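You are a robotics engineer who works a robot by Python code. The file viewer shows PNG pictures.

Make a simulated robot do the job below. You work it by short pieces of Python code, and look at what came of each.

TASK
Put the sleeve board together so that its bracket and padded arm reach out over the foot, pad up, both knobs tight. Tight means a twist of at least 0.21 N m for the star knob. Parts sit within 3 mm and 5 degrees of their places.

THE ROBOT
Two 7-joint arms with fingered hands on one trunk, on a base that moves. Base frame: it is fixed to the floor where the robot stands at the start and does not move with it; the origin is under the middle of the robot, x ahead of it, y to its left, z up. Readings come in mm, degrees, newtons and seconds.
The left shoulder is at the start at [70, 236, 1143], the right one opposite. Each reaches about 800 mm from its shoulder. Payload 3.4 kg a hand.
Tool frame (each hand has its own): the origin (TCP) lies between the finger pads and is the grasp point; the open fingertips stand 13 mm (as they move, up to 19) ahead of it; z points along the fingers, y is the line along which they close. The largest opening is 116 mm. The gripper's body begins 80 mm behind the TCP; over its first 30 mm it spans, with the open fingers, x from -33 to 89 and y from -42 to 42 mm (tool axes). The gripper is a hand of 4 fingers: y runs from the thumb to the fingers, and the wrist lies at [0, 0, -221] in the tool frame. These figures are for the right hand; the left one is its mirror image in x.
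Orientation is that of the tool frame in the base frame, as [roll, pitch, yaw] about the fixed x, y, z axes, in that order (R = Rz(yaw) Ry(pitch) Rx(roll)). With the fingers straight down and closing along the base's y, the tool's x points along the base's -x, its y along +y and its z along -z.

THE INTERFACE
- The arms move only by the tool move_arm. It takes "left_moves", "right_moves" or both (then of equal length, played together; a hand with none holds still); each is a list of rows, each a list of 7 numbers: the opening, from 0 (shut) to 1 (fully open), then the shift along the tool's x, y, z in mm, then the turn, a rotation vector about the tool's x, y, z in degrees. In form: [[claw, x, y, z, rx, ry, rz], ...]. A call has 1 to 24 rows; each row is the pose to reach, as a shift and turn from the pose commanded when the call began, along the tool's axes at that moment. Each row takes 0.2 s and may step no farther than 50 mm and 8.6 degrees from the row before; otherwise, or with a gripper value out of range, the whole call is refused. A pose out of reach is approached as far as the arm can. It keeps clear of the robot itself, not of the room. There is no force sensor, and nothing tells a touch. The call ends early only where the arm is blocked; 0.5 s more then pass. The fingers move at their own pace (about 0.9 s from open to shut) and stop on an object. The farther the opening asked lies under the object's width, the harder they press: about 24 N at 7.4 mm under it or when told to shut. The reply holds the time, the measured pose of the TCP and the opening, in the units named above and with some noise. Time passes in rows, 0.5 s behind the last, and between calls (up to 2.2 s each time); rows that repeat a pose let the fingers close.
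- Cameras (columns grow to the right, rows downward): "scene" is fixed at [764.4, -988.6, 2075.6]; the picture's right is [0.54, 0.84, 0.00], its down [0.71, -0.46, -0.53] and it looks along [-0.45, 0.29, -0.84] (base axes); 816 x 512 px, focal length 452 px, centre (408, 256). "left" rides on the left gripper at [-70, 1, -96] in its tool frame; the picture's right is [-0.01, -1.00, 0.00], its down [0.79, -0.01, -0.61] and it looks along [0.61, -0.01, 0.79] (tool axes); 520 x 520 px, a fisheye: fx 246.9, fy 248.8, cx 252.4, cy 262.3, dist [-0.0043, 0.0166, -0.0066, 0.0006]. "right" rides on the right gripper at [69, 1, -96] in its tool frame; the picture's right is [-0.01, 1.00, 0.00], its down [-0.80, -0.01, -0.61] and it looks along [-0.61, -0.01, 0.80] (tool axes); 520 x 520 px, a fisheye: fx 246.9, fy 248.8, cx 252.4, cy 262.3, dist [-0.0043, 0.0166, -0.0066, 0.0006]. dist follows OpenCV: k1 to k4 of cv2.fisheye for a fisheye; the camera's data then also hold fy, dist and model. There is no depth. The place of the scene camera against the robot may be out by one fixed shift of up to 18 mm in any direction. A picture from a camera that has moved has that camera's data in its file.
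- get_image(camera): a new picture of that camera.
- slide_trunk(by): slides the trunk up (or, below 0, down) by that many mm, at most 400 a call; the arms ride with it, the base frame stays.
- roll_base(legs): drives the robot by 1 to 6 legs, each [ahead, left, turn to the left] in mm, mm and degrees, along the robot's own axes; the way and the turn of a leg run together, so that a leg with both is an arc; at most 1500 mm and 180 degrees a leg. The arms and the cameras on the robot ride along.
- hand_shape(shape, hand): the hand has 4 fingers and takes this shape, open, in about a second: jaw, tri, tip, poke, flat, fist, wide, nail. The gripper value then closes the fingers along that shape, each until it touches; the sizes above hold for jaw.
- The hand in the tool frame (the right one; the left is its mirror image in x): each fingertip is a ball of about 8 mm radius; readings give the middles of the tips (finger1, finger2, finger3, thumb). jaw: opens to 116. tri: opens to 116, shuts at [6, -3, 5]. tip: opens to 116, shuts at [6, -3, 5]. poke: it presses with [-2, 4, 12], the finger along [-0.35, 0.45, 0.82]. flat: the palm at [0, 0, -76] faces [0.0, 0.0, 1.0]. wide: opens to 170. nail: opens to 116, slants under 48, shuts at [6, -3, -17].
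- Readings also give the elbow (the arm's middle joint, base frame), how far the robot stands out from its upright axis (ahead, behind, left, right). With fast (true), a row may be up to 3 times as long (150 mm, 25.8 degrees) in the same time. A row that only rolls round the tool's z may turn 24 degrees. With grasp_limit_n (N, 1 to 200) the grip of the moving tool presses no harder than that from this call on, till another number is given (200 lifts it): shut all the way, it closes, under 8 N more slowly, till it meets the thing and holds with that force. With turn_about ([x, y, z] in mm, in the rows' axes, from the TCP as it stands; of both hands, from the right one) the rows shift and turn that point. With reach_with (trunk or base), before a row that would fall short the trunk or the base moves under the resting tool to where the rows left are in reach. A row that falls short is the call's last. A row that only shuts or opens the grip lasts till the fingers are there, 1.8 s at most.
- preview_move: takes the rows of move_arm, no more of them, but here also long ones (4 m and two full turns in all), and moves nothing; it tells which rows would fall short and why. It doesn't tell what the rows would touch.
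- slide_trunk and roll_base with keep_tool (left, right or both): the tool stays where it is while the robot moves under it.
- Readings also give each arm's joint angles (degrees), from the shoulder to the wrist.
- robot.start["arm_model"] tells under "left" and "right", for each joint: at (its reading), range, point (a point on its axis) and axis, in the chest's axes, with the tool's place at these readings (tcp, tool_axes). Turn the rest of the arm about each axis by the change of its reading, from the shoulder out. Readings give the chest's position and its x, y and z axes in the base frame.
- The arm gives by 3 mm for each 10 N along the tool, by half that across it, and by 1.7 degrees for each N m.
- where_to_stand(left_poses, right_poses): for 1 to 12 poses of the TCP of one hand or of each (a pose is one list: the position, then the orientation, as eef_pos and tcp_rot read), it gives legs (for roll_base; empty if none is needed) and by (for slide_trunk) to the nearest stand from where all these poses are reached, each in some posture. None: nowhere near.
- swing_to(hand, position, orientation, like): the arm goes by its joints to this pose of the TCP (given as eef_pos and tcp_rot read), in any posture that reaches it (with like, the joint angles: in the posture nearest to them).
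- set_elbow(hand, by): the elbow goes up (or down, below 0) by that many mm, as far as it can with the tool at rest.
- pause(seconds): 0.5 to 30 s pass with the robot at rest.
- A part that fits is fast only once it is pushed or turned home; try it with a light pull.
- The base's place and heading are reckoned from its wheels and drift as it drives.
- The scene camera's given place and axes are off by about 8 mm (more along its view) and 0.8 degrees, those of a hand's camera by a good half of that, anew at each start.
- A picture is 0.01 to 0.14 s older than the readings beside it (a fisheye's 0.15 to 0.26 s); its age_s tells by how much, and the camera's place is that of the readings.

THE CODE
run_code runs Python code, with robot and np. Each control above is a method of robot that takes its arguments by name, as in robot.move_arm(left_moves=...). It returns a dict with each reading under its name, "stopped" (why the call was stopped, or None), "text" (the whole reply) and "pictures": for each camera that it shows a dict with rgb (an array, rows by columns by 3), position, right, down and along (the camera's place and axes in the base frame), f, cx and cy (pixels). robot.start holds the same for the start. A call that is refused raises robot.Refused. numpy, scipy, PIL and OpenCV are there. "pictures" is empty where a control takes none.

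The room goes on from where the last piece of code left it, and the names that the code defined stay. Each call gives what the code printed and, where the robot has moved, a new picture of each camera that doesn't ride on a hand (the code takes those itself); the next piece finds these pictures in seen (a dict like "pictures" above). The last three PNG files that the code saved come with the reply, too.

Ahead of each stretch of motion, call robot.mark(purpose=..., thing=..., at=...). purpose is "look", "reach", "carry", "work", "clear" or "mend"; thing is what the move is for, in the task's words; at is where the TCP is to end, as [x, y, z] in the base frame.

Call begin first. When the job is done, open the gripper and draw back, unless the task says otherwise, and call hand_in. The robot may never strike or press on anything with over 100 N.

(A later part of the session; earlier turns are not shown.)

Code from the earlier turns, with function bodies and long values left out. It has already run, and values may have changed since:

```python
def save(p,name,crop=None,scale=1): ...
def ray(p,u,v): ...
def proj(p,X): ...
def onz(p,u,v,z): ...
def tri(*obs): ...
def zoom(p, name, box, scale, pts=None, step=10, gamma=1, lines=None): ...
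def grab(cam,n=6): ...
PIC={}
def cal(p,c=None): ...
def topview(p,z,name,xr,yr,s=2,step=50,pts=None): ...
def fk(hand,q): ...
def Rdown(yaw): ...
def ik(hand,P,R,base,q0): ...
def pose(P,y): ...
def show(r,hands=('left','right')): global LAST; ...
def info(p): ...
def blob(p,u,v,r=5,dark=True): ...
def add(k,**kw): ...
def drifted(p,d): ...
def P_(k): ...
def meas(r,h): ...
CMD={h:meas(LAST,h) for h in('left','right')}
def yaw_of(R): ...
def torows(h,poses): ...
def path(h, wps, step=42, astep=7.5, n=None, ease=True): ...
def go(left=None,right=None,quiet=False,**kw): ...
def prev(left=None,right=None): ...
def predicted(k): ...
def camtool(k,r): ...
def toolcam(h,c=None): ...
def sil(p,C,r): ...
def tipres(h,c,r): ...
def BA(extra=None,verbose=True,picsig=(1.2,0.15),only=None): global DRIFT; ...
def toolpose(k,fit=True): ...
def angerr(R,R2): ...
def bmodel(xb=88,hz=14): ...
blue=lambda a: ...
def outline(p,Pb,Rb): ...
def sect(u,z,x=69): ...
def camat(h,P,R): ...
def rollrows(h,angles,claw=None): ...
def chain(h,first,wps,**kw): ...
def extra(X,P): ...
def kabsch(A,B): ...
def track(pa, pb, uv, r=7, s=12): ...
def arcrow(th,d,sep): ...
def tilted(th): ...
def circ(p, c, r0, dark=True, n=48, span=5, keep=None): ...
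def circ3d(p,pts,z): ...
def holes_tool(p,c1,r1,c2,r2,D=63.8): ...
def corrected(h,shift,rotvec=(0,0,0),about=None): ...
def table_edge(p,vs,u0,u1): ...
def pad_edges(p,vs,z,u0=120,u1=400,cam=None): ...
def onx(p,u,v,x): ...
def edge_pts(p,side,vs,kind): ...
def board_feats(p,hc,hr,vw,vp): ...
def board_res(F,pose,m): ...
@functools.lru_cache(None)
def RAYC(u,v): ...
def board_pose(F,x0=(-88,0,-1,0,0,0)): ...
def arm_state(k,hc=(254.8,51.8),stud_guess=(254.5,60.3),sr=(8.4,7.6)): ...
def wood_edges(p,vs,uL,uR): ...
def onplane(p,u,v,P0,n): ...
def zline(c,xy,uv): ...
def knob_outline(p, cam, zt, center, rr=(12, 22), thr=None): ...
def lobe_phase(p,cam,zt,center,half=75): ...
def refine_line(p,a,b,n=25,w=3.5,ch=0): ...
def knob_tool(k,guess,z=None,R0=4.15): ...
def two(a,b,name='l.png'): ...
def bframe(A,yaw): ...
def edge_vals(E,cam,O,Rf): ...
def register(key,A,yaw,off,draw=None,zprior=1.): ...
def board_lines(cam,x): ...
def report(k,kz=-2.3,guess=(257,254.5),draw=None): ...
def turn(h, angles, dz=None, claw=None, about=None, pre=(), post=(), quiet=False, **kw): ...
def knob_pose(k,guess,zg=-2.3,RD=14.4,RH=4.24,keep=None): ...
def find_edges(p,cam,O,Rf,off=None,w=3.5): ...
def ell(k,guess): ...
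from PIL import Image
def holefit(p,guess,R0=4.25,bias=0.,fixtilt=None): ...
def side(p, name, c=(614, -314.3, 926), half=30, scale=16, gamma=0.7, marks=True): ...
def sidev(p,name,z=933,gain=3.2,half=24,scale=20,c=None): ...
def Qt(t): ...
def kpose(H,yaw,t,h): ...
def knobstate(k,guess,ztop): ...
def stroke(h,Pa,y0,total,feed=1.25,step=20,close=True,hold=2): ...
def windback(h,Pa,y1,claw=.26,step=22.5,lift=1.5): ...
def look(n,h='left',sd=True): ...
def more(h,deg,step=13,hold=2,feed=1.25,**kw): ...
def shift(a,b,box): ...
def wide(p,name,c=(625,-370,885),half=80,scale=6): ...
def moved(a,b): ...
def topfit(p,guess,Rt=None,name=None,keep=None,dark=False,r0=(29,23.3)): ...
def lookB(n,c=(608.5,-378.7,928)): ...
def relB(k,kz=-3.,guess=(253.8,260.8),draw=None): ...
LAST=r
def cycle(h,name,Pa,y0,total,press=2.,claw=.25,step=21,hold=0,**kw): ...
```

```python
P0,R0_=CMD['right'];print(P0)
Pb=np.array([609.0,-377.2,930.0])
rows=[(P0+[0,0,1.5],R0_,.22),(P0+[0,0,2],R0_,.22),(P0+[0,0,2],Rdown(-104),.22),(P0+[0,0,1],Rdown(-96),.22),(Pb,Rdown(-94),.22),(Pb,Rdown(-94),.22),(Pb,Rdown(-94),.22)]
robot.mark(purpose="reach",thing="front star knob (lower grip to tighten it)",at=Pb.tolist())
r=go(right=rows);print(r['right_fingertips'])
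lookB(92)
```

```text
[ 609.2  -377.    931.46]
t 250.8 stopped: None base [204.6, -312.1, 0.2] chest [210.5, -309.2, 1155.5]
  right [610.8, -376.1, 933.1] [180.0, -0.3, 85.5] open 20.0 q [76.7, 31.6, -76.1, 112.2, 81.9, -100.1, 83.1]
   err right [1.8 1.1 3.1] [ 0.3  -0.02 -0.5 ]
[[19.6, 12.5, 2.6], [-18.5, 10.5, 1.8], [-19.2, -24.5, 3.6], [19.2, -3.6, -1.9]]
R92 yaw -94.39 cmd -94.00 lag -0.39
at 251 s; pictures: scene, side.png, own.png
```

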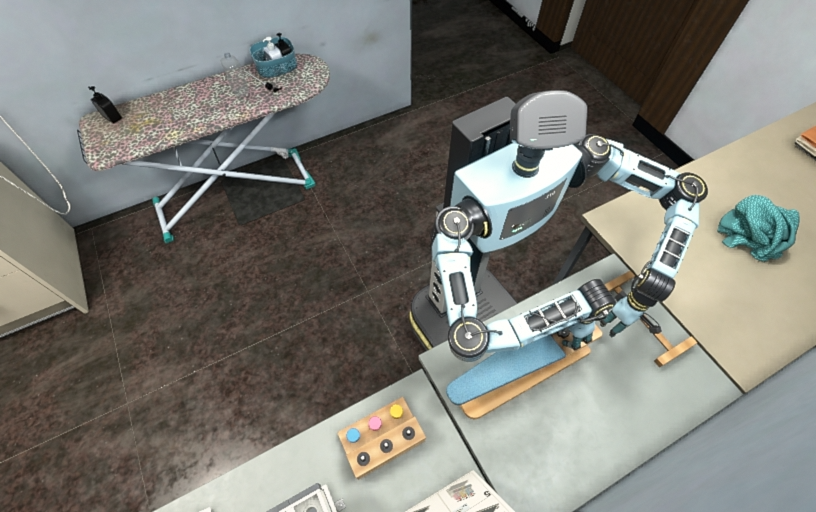

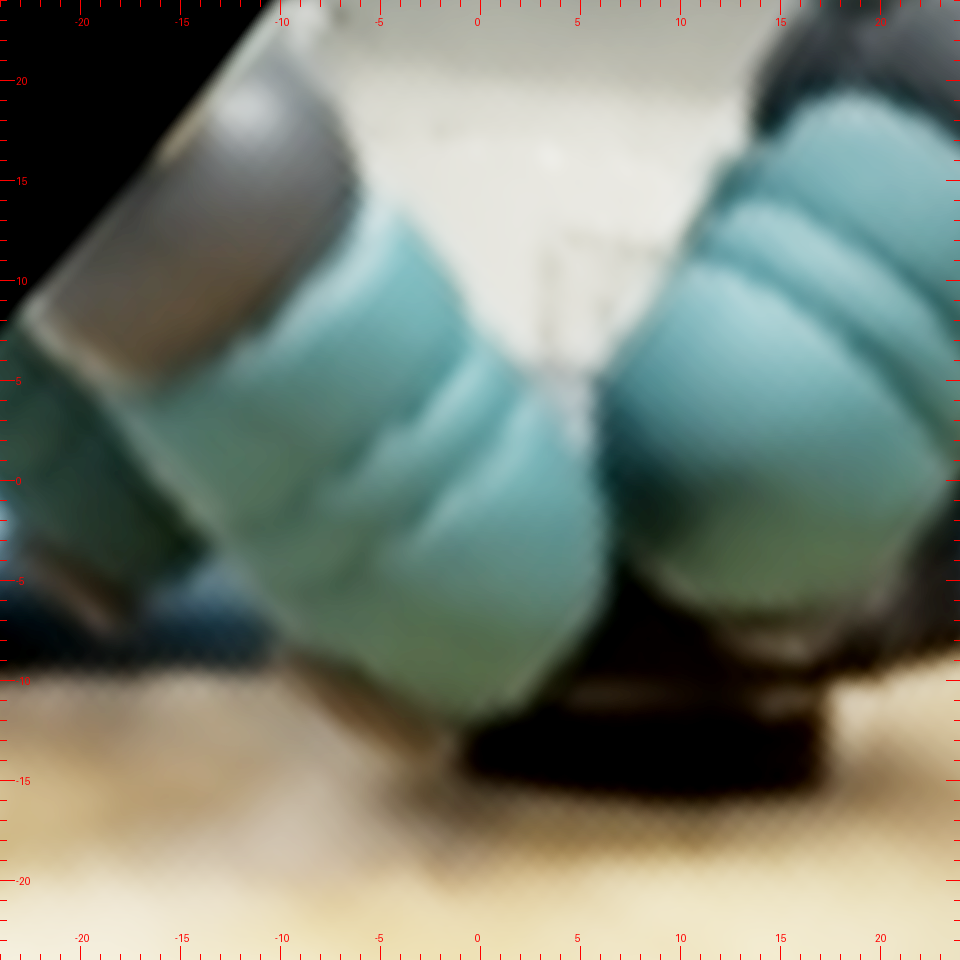

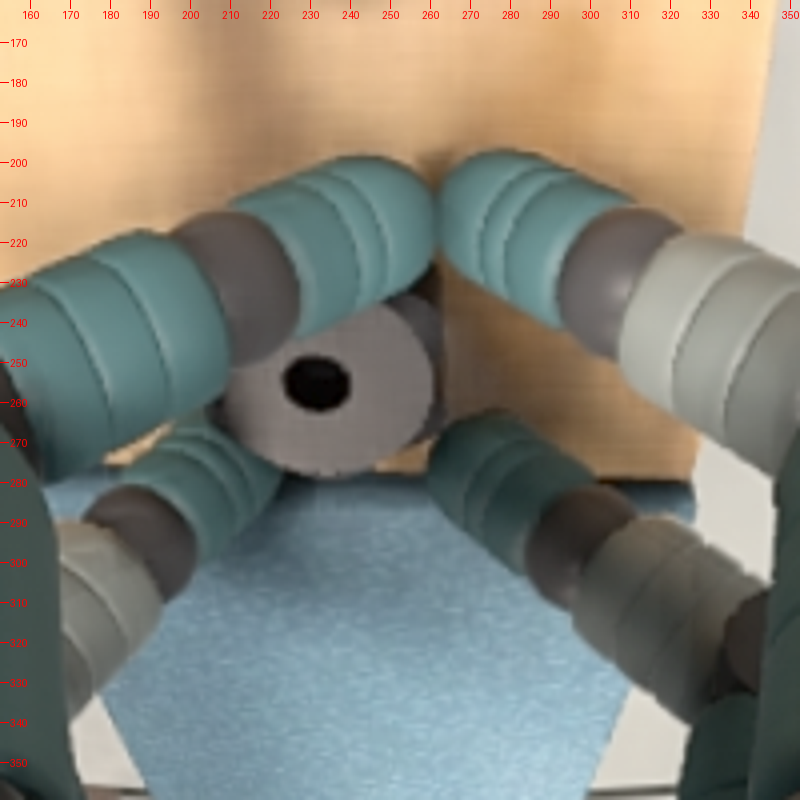

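```python
print(LAST['text'])
Image.fromarray(PIC['R92']['rgb']).resize((1040,1040)).save('r92.png')
Image.fromarray(np.hstack([np.array(Image.fromarray(PIC[k]['rgb']).crop((280,130,520,430)).resize((960,1200),Image.BICUBIC)) for k in('L91','L92')])).save('l92.png')
PIC['S92']=grab('scene',8)
zoom(PIC['S92'],'s92.png',(435,290,645,430),6)
```

```text
time: 250.8
left_eef_pos: [651.9, -210.7, 860.7]
left_tcp_rot: [-170.2, 0.0, -180.0]
left_opening: 12.3
left_shape: jaw
left_fingertips: [[-19.0, 13.0, 4.8], [19.2, 13.3, 3.9], [19.4, -13.4, 4.9], [-17.7, -13.1, 4.1]]
left_joint angles: [78.1, 41.9, -89.3, 106.6, -96.6, 76.7, -25.7]
left_elbow: [489.8, 89.8, 1106.4]
right_eef_pos: [610.8, -376.1, 933.1]
right_tcp_rot: [180.0, -0.3, 85.5]
right_opening: 20.0
right_shape: tri
right_fingertips: [[19.6, 12.5, 2.6], [-18.5, 10.5, 1.8], [-19.2, -24.5, 3.6], [19.2, -3.6, -1.9]]
right_joint angles: [76.7, 31.6, -76.1, 112.2, 81.9, -100.1, 83.1]
right_elbow: [516.5, -668.6, 1105.1]
right joints allow a turn about the tool's z of: [90.0, -250.0]
trunk travel left (down, up): [-663.0, 277.0]
robot x, y, heading: [204.6, -312.1, 0.2]
stands out: [540.0, 263.0, 460.0, 419.0]
chest position: [210.5, -309.2, 1155.5]
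chest axes: [[1.0, 0.002, -0.0033], [-0.002, 1.0, -0.0012], [0.0033, 0.0012, 1.0]]
at 251 s; pictures: r92.png, l92.png, s92.png
```

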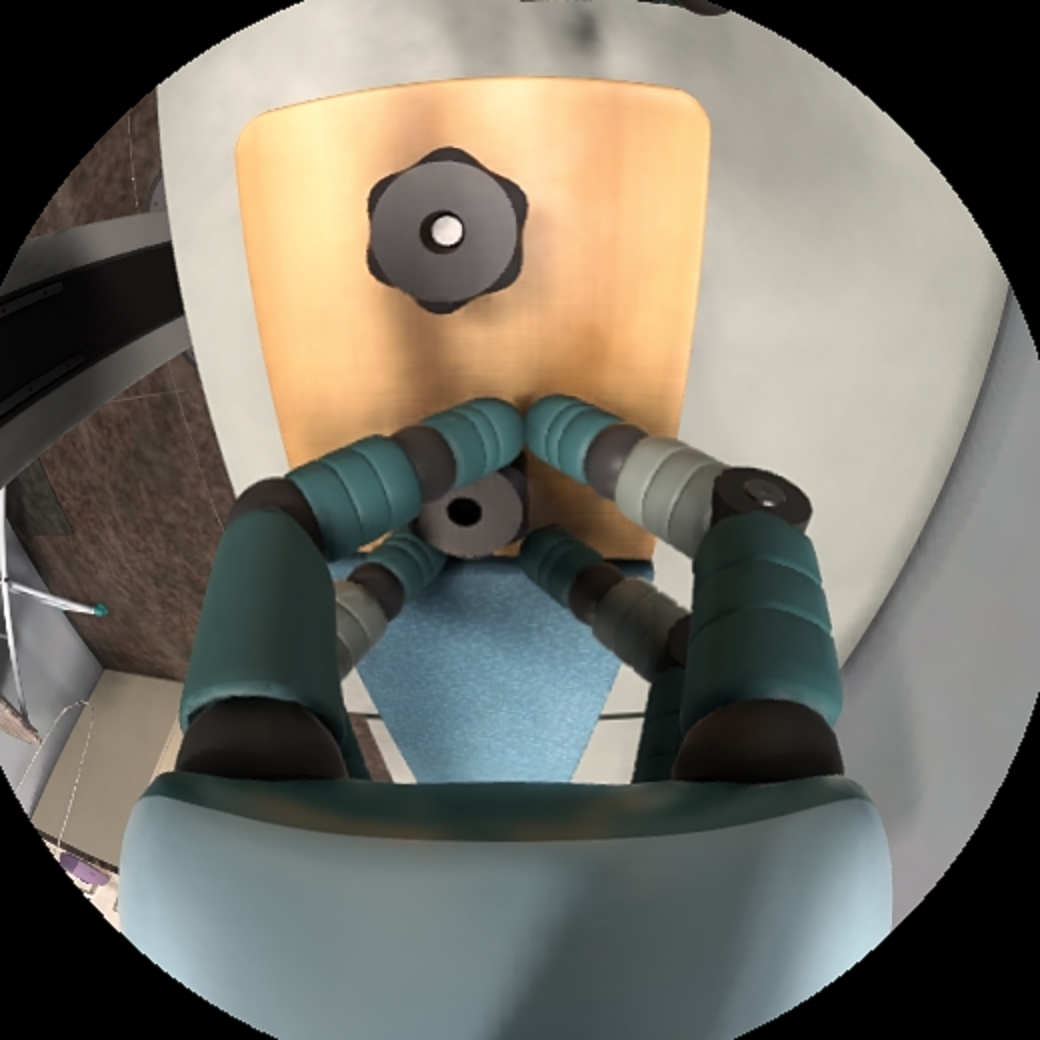

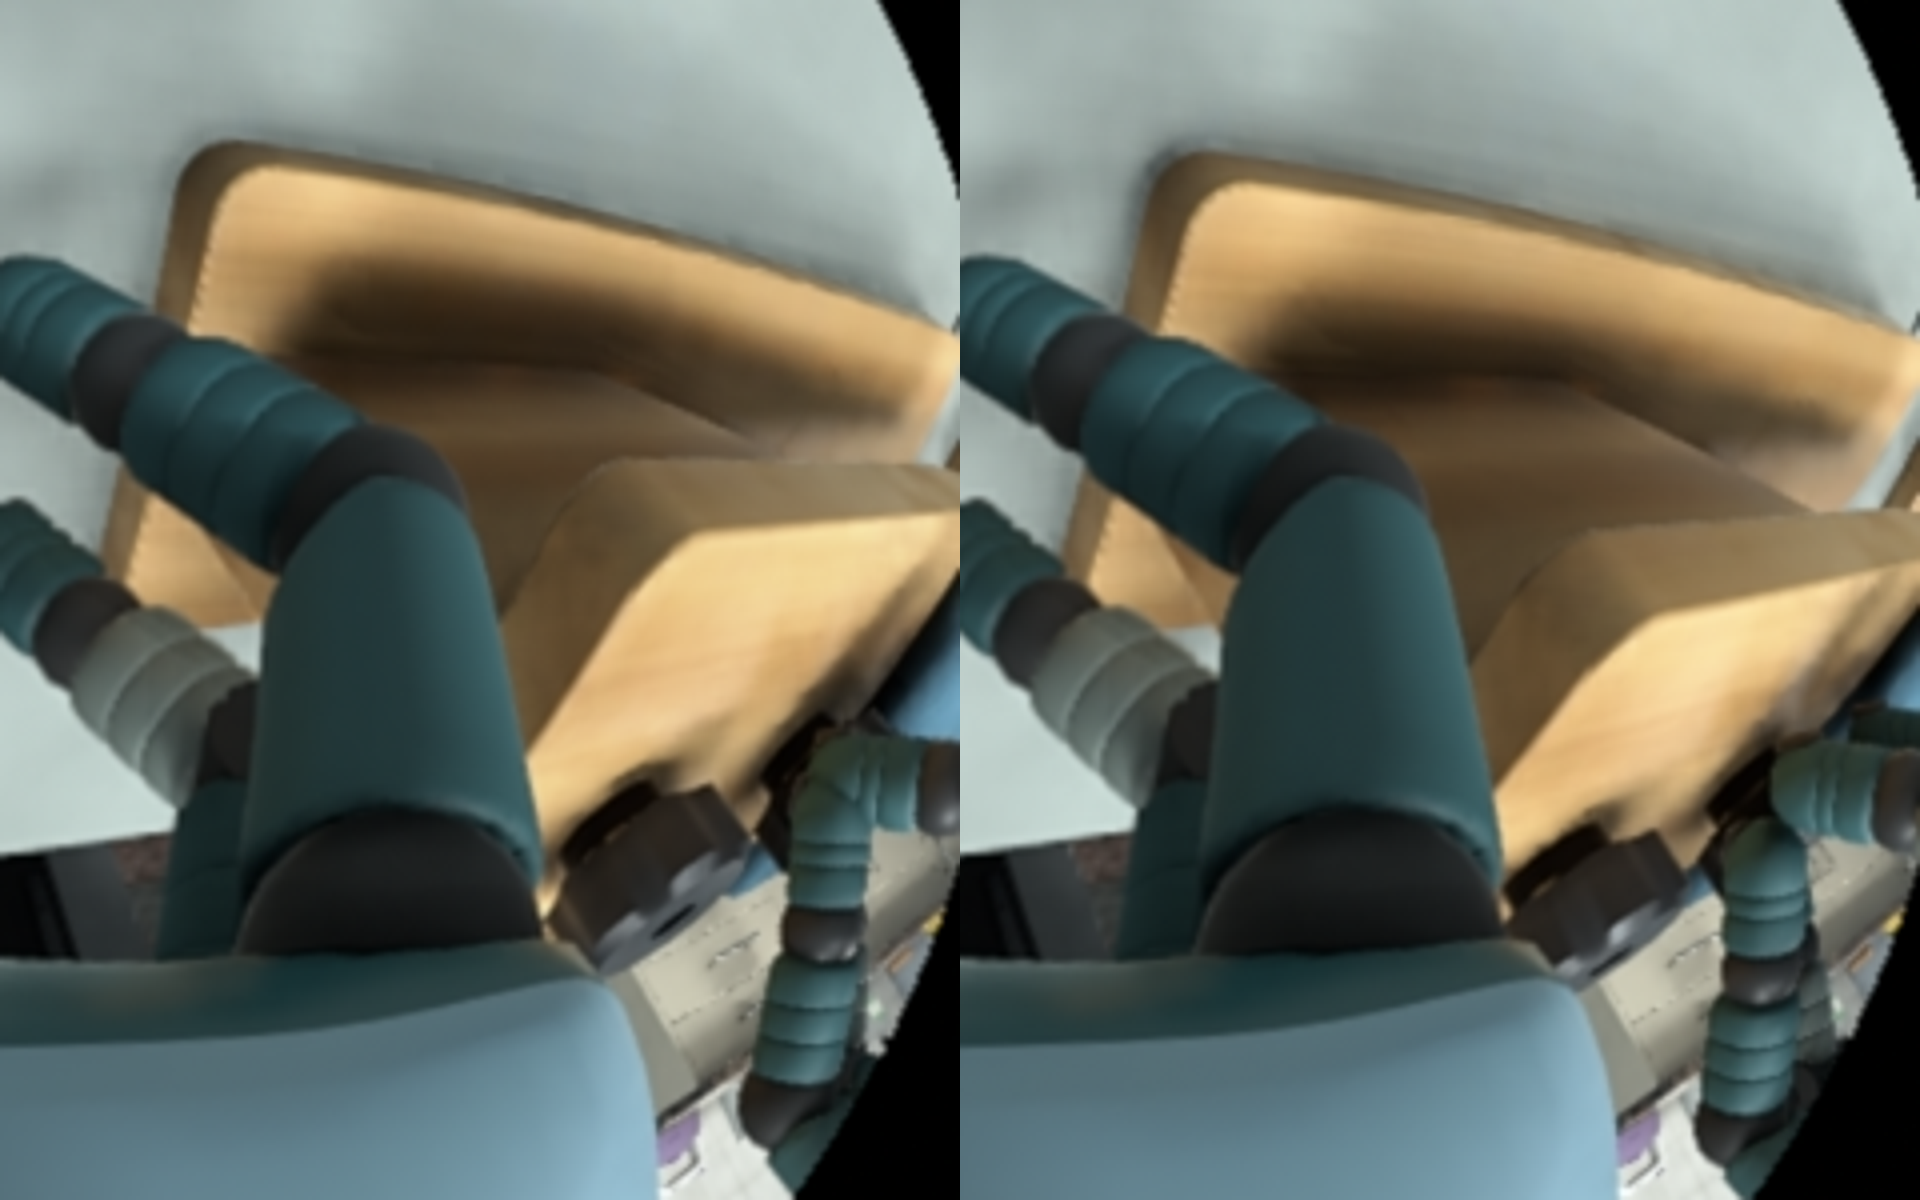

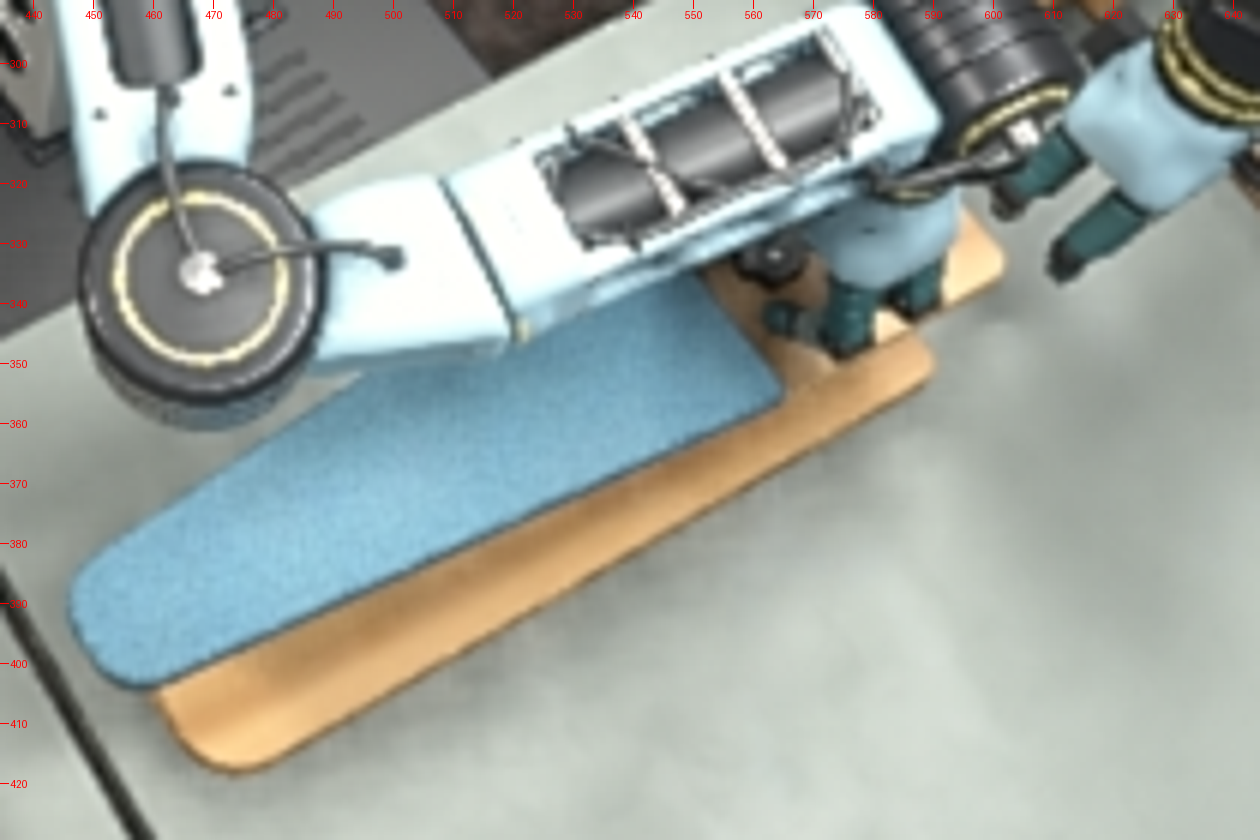

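```python
P0,R0_=CMD['right']
Pb=np.array([610.5,-377.2,931.0])
robot.mark(purpose="mend",thing="sleeve board (ease it back flat on its foot)",at=Pb.tolist())
rows=[((P0+Pb)/2,R0_,.1),(Pb,R0_,.1),(Pb,R0_,0.),(Pb,R0_,0.),(Pb,R0_,0.)]
r=go(right=rows,grasp_limit_n=3);print(r['right_fingertips'])
lookB(93)
Image.fromarray(np.hstack([np.array(Image.fromarray(PIC[k]['rgb']).crop((280,130,520,430)).resize((720,900),Image.BICUBIC)) for k in('L91','L93')])).save('l92.png')
```

```text
t 252.2 stopped: None base [204.6, -312.1, 0.2] chest [210.5, -309.6, 1155.5]
  right [611.8, -375.4, 934.1] [-180.0, -0.3, 85.4] open 22.9 q [76.8, 31.5, -76.0, 111.9, 81.9, -100.2, 82.8]
   err right [1.3 1.8 3.1] [ 0.3  -0.02 -0.6 ]
[[19.4, 15.8, 2.7], [-18.8, 14.6, 2.8], [-19.0, -28.3, 3.9], [18.8, -7.4, -1.1]]
R93 yaw -94.46 cmd -94.00 lag -0.46
at 252 s; pictures: scene, side.png, own.png, l92.png
```

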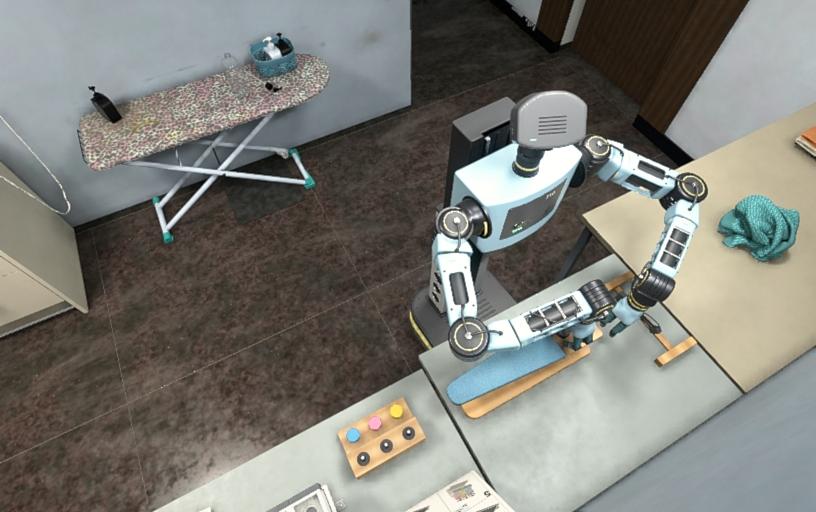

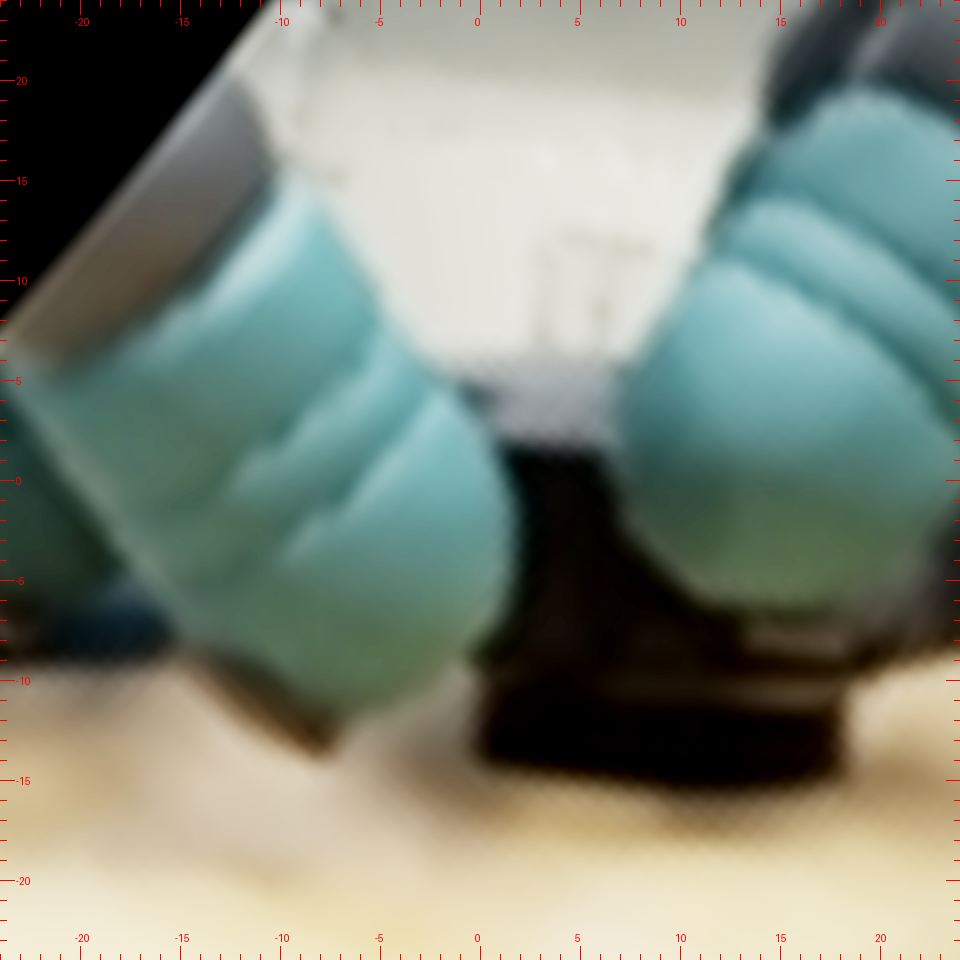

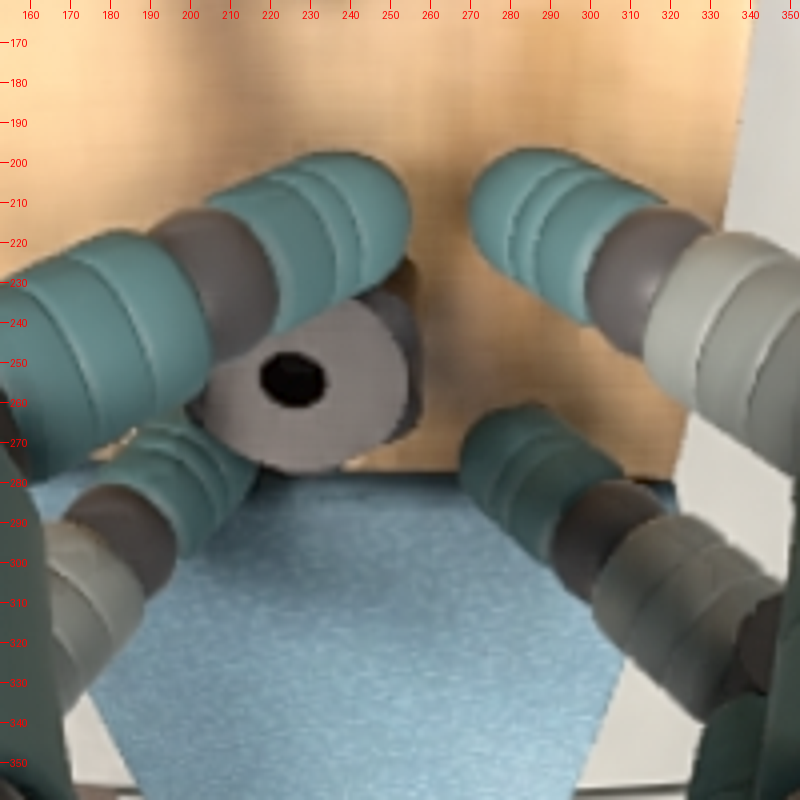

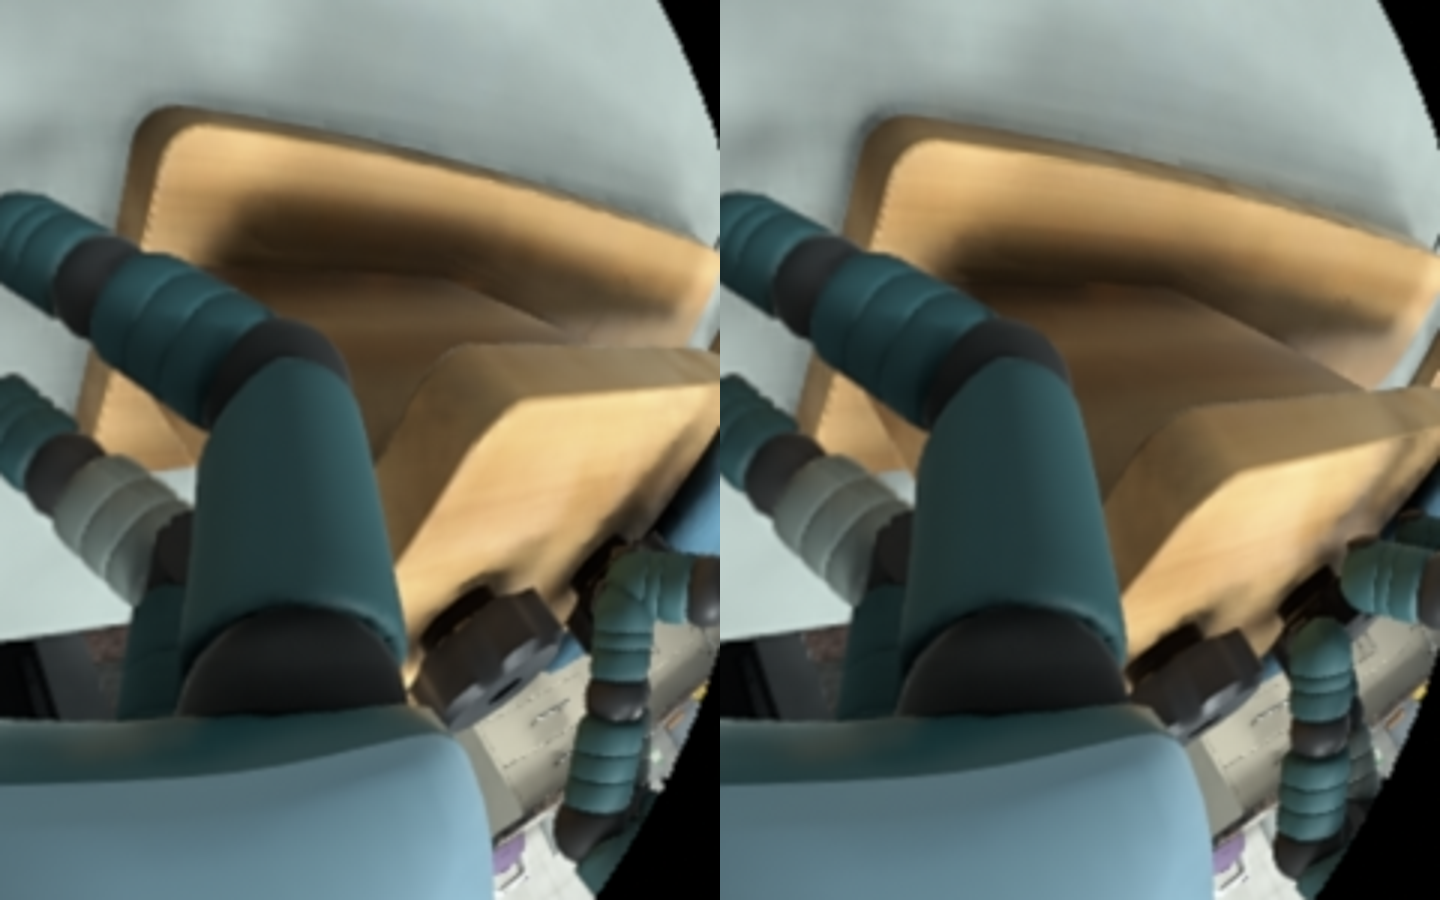

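```python
P0,R0_=CMD['right']
Pb=P0+[10.3,-.7,-1.]
robot.mark(purpose="mend",thing="sleeve board (ease it back flat on its foot)",at=Pb.tolist())
rows=[(P0+(Pb-P0)*f,Rdown(-94-2*f),.19) for f in(.1,.3,.5,.7,.87,1,1,1)]
r=go(right=rows,grasp_limit_n=200);print(r['right_fingertips'])
lookB(94)
Image.fromarray(np.hstack([np.array(Image.fromarray(PIC[k]['rgb']).crop((280,130,520,430)).resize((720,900),Image.BICUBIC)) for k in('L91','L94')])).save('l92.png')
```

```text
t 254.5 stopped: None base [204.5, -312.2, 0.2] chest [208.5, -309.8, 1153.8]
  right [618.7, -380.1, 929.3] [-179.8, -0.1, 83.9] open 22.8 q [76.6, 31.3, -76.3, 110.0, 81.3, -100.0, 82.7]
   err right [-2.1 -2.2 -0.7] [ 0.12  0.19 -0.1 ]
[[19.1, 7.5, 1.1], [-19.4, 5.0, -0.8], [-19.0, -5.9, 0.5], [18.8, -18.5, 1.6]]
R94 yaw -95.98 cmd -96.00 lag 0.02
at 255 s; pictures: scene, side.png, own.png, l92.png
```

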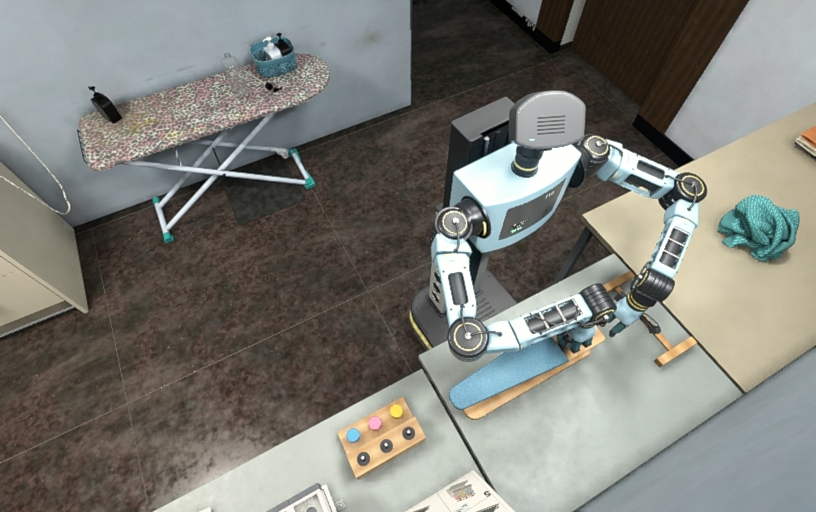

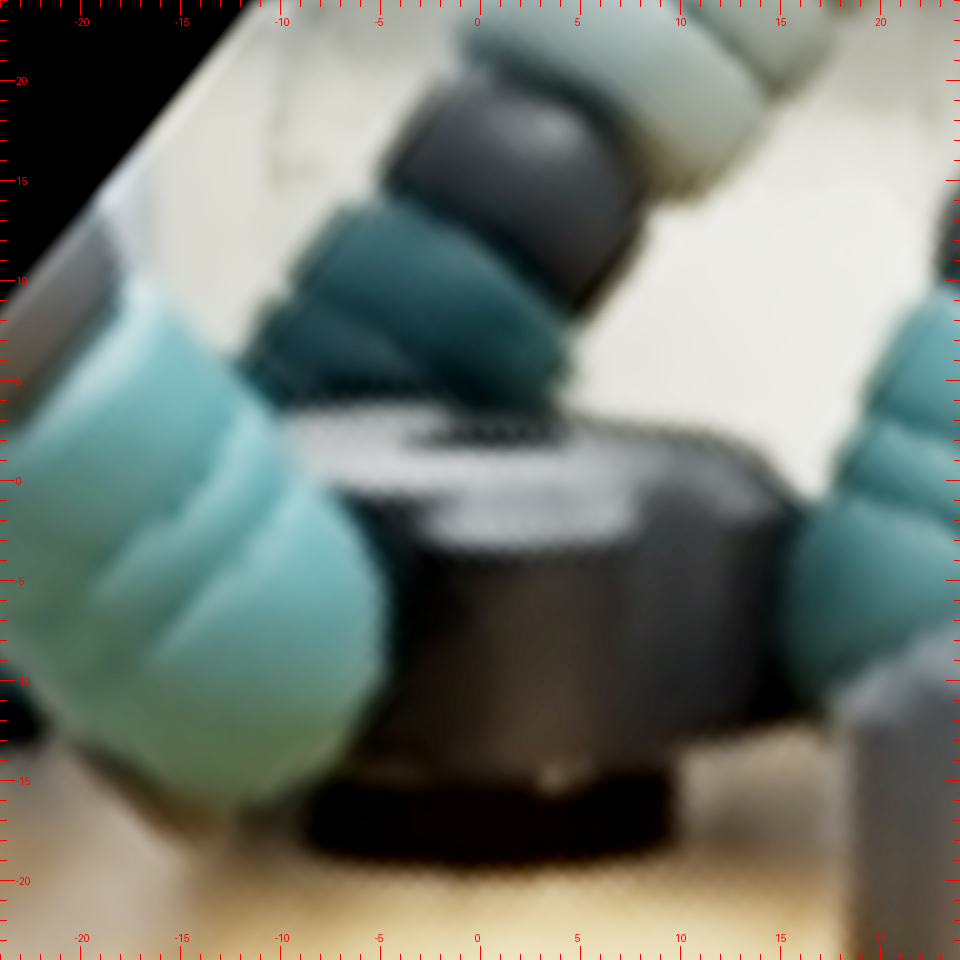

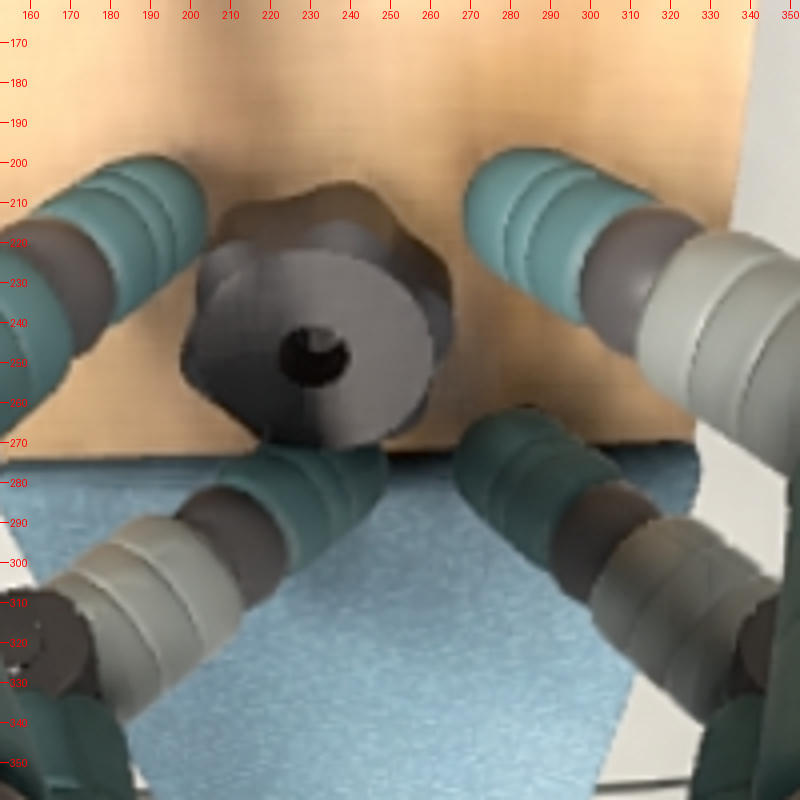

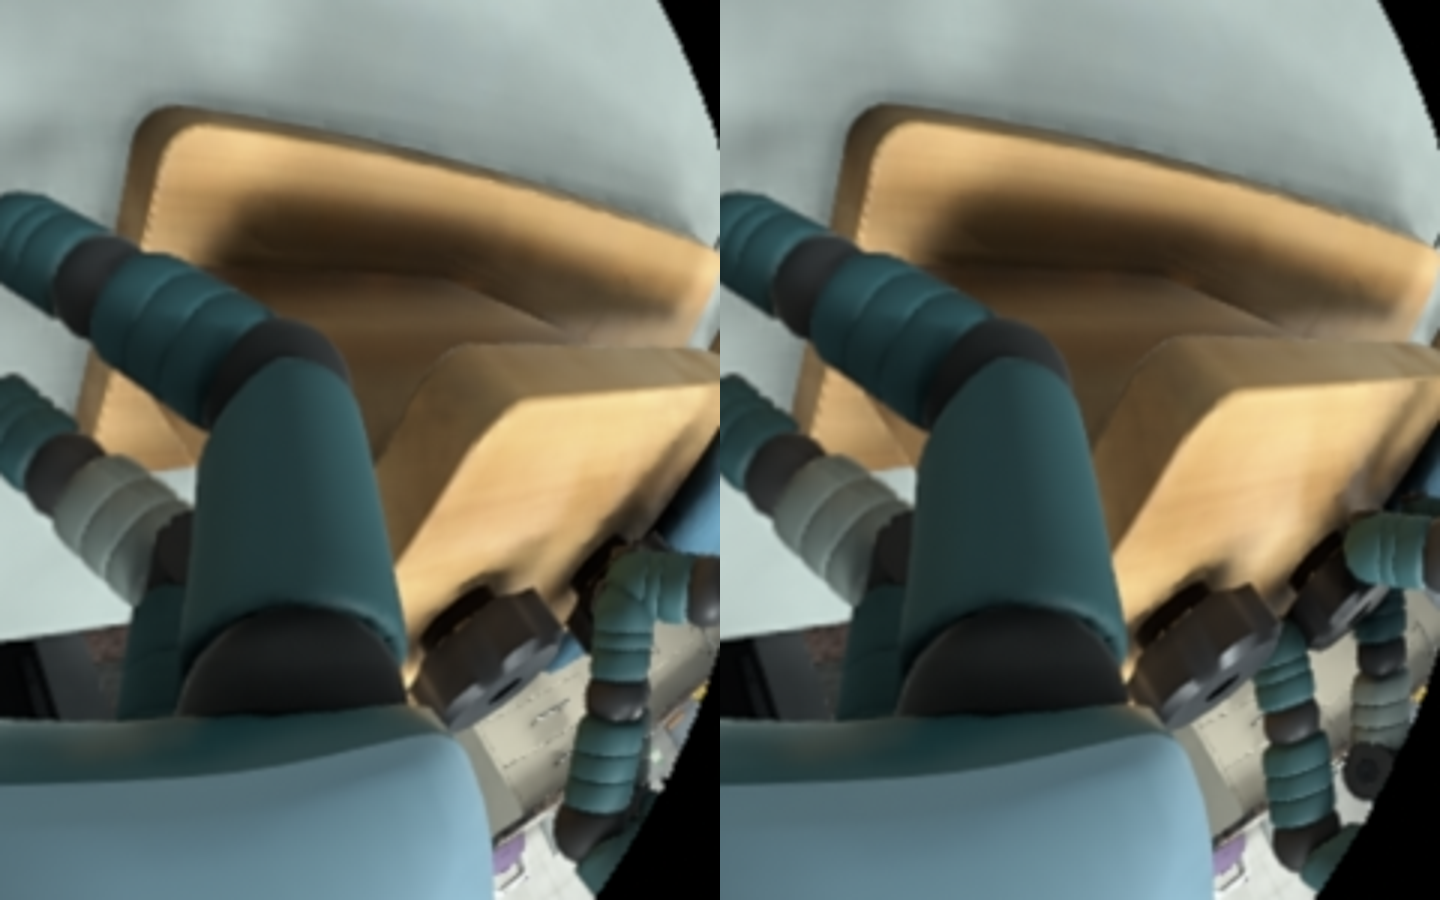

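```python
r=robot.pause(seconds=.5);LAST=r;print(r['right_eef_pos'],CMD['right'][0],r['right_opening'],r['right_fingertips'])
lookB(95)
```

```text
[619.0, -380.6, 930.4] [ 620.8 -377.9  930. ] 19.3 [[19.2, 8.7, 1.8], [-19.5, 8.6, 1.8], [-18.8, -7.4, 2.3], [20.0, -20.2, 4.0]]
R95 yaw -95.99 cmd -96.00 lag 0.01
at 255 s; pictures: scene, side.png, own.png
```

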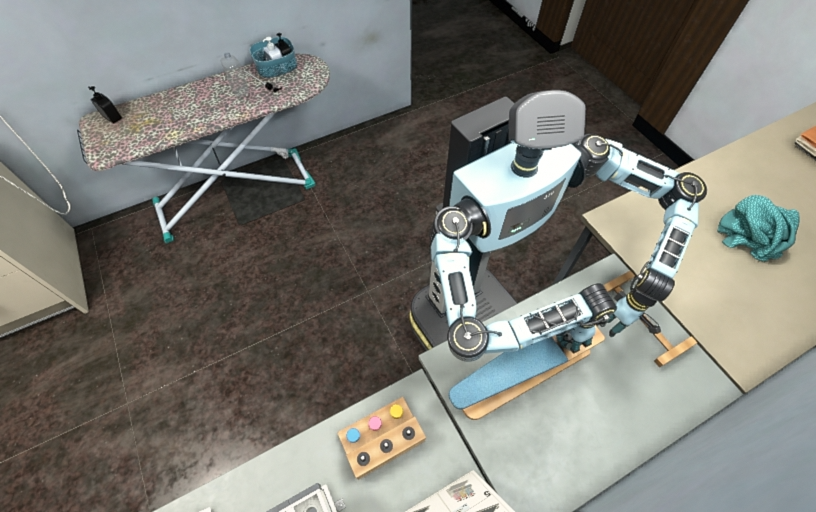

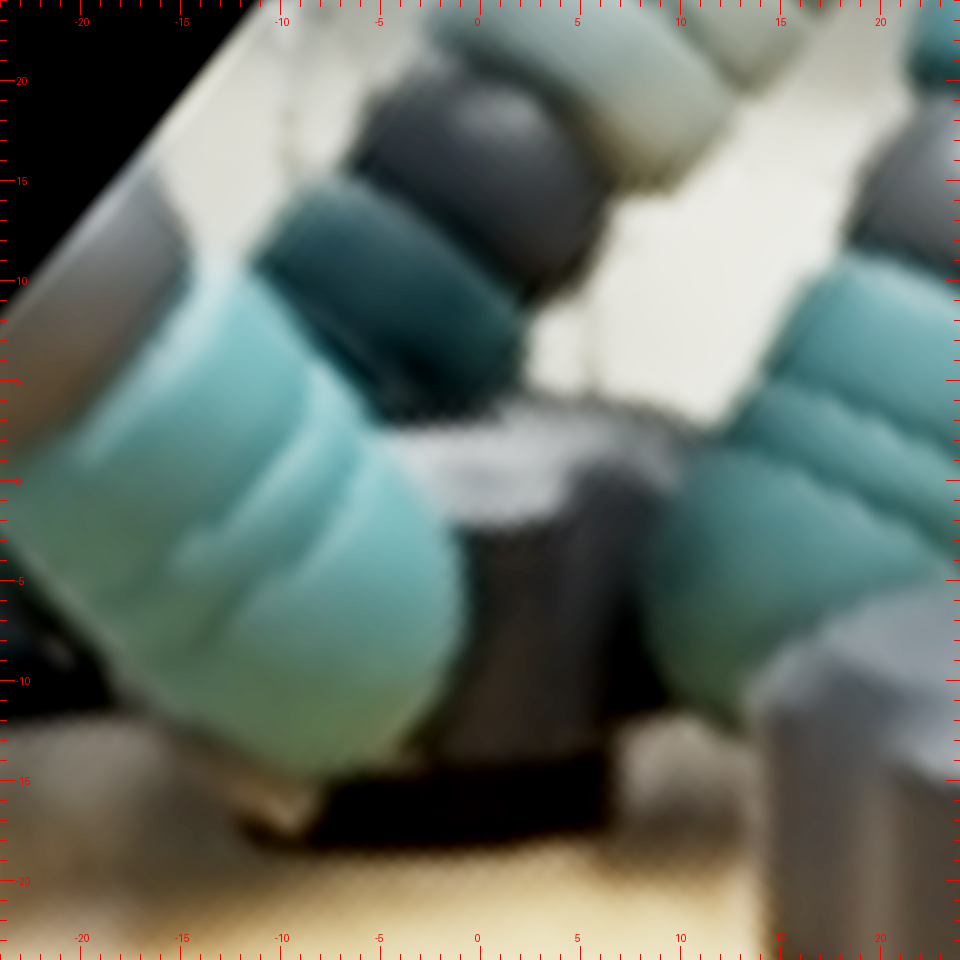

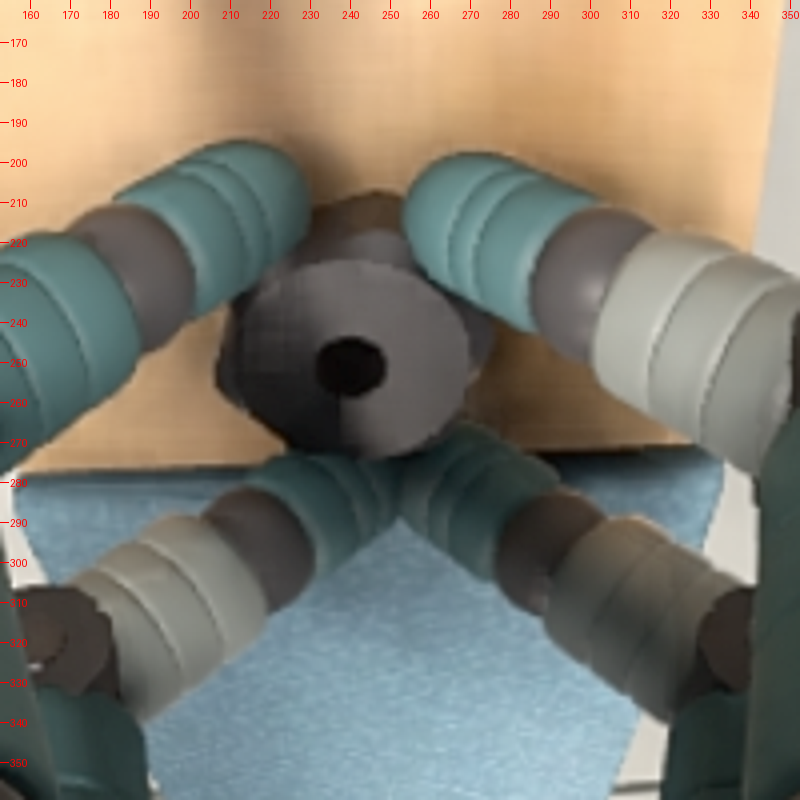

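```python
P0,R0_=CMD['right']
Pb=np.array([609.4,-377.2,930.3])
robot.mark(purpose="mend",thing="front star knob (let go and centre on it again)",at=Pb.tolist())
Pm=P0+[-3,0,.5]
rows=[(Pm,R0_,.32),(Pm,R0_,.32),(Pm,R0_,.32),((Pm+Pb)/2,R0_,.32),(Pb,R0_,.32),(Pb,R0_,.32),(Pb,R0_,.32)]
r=go(right=rows);print(r['right_fingertips'])
lookB(96)
Image.fromarray(np.hstack([np.array(Image.fromarray(PIC[k]['rgb']).crop((280,130,520,430)).resize((720,900),Image.BICUBIC)) for k in('L91','L96')])).save('l92.png')
```

```text
t 256.9 stopped: None base [204.6, -312.1, 0.2] chest [210.6, -310.4, 1154.3]
  right [610.0, -376.4, 929.9] [-179.8, -0.1, 83.9] open 36.0 q [76.3, 31.5, -76.1, 112.1, 81.5, -100.3, 84.6]
   err right [ 0.6  0.8 -0.4] [ 0.12  0.19 -0.1 ]
[[18.7, 27.9, 5.4], [-18.5, 25.9, 4.5], [-18.8, -27.4, 5.0], [18.8, -27.4, 4.7]]
R96 yaw -96.03 cmd -96.00 lag -0.03
at 257 s; pictures: scene, side.png, own.png, l92.png
```

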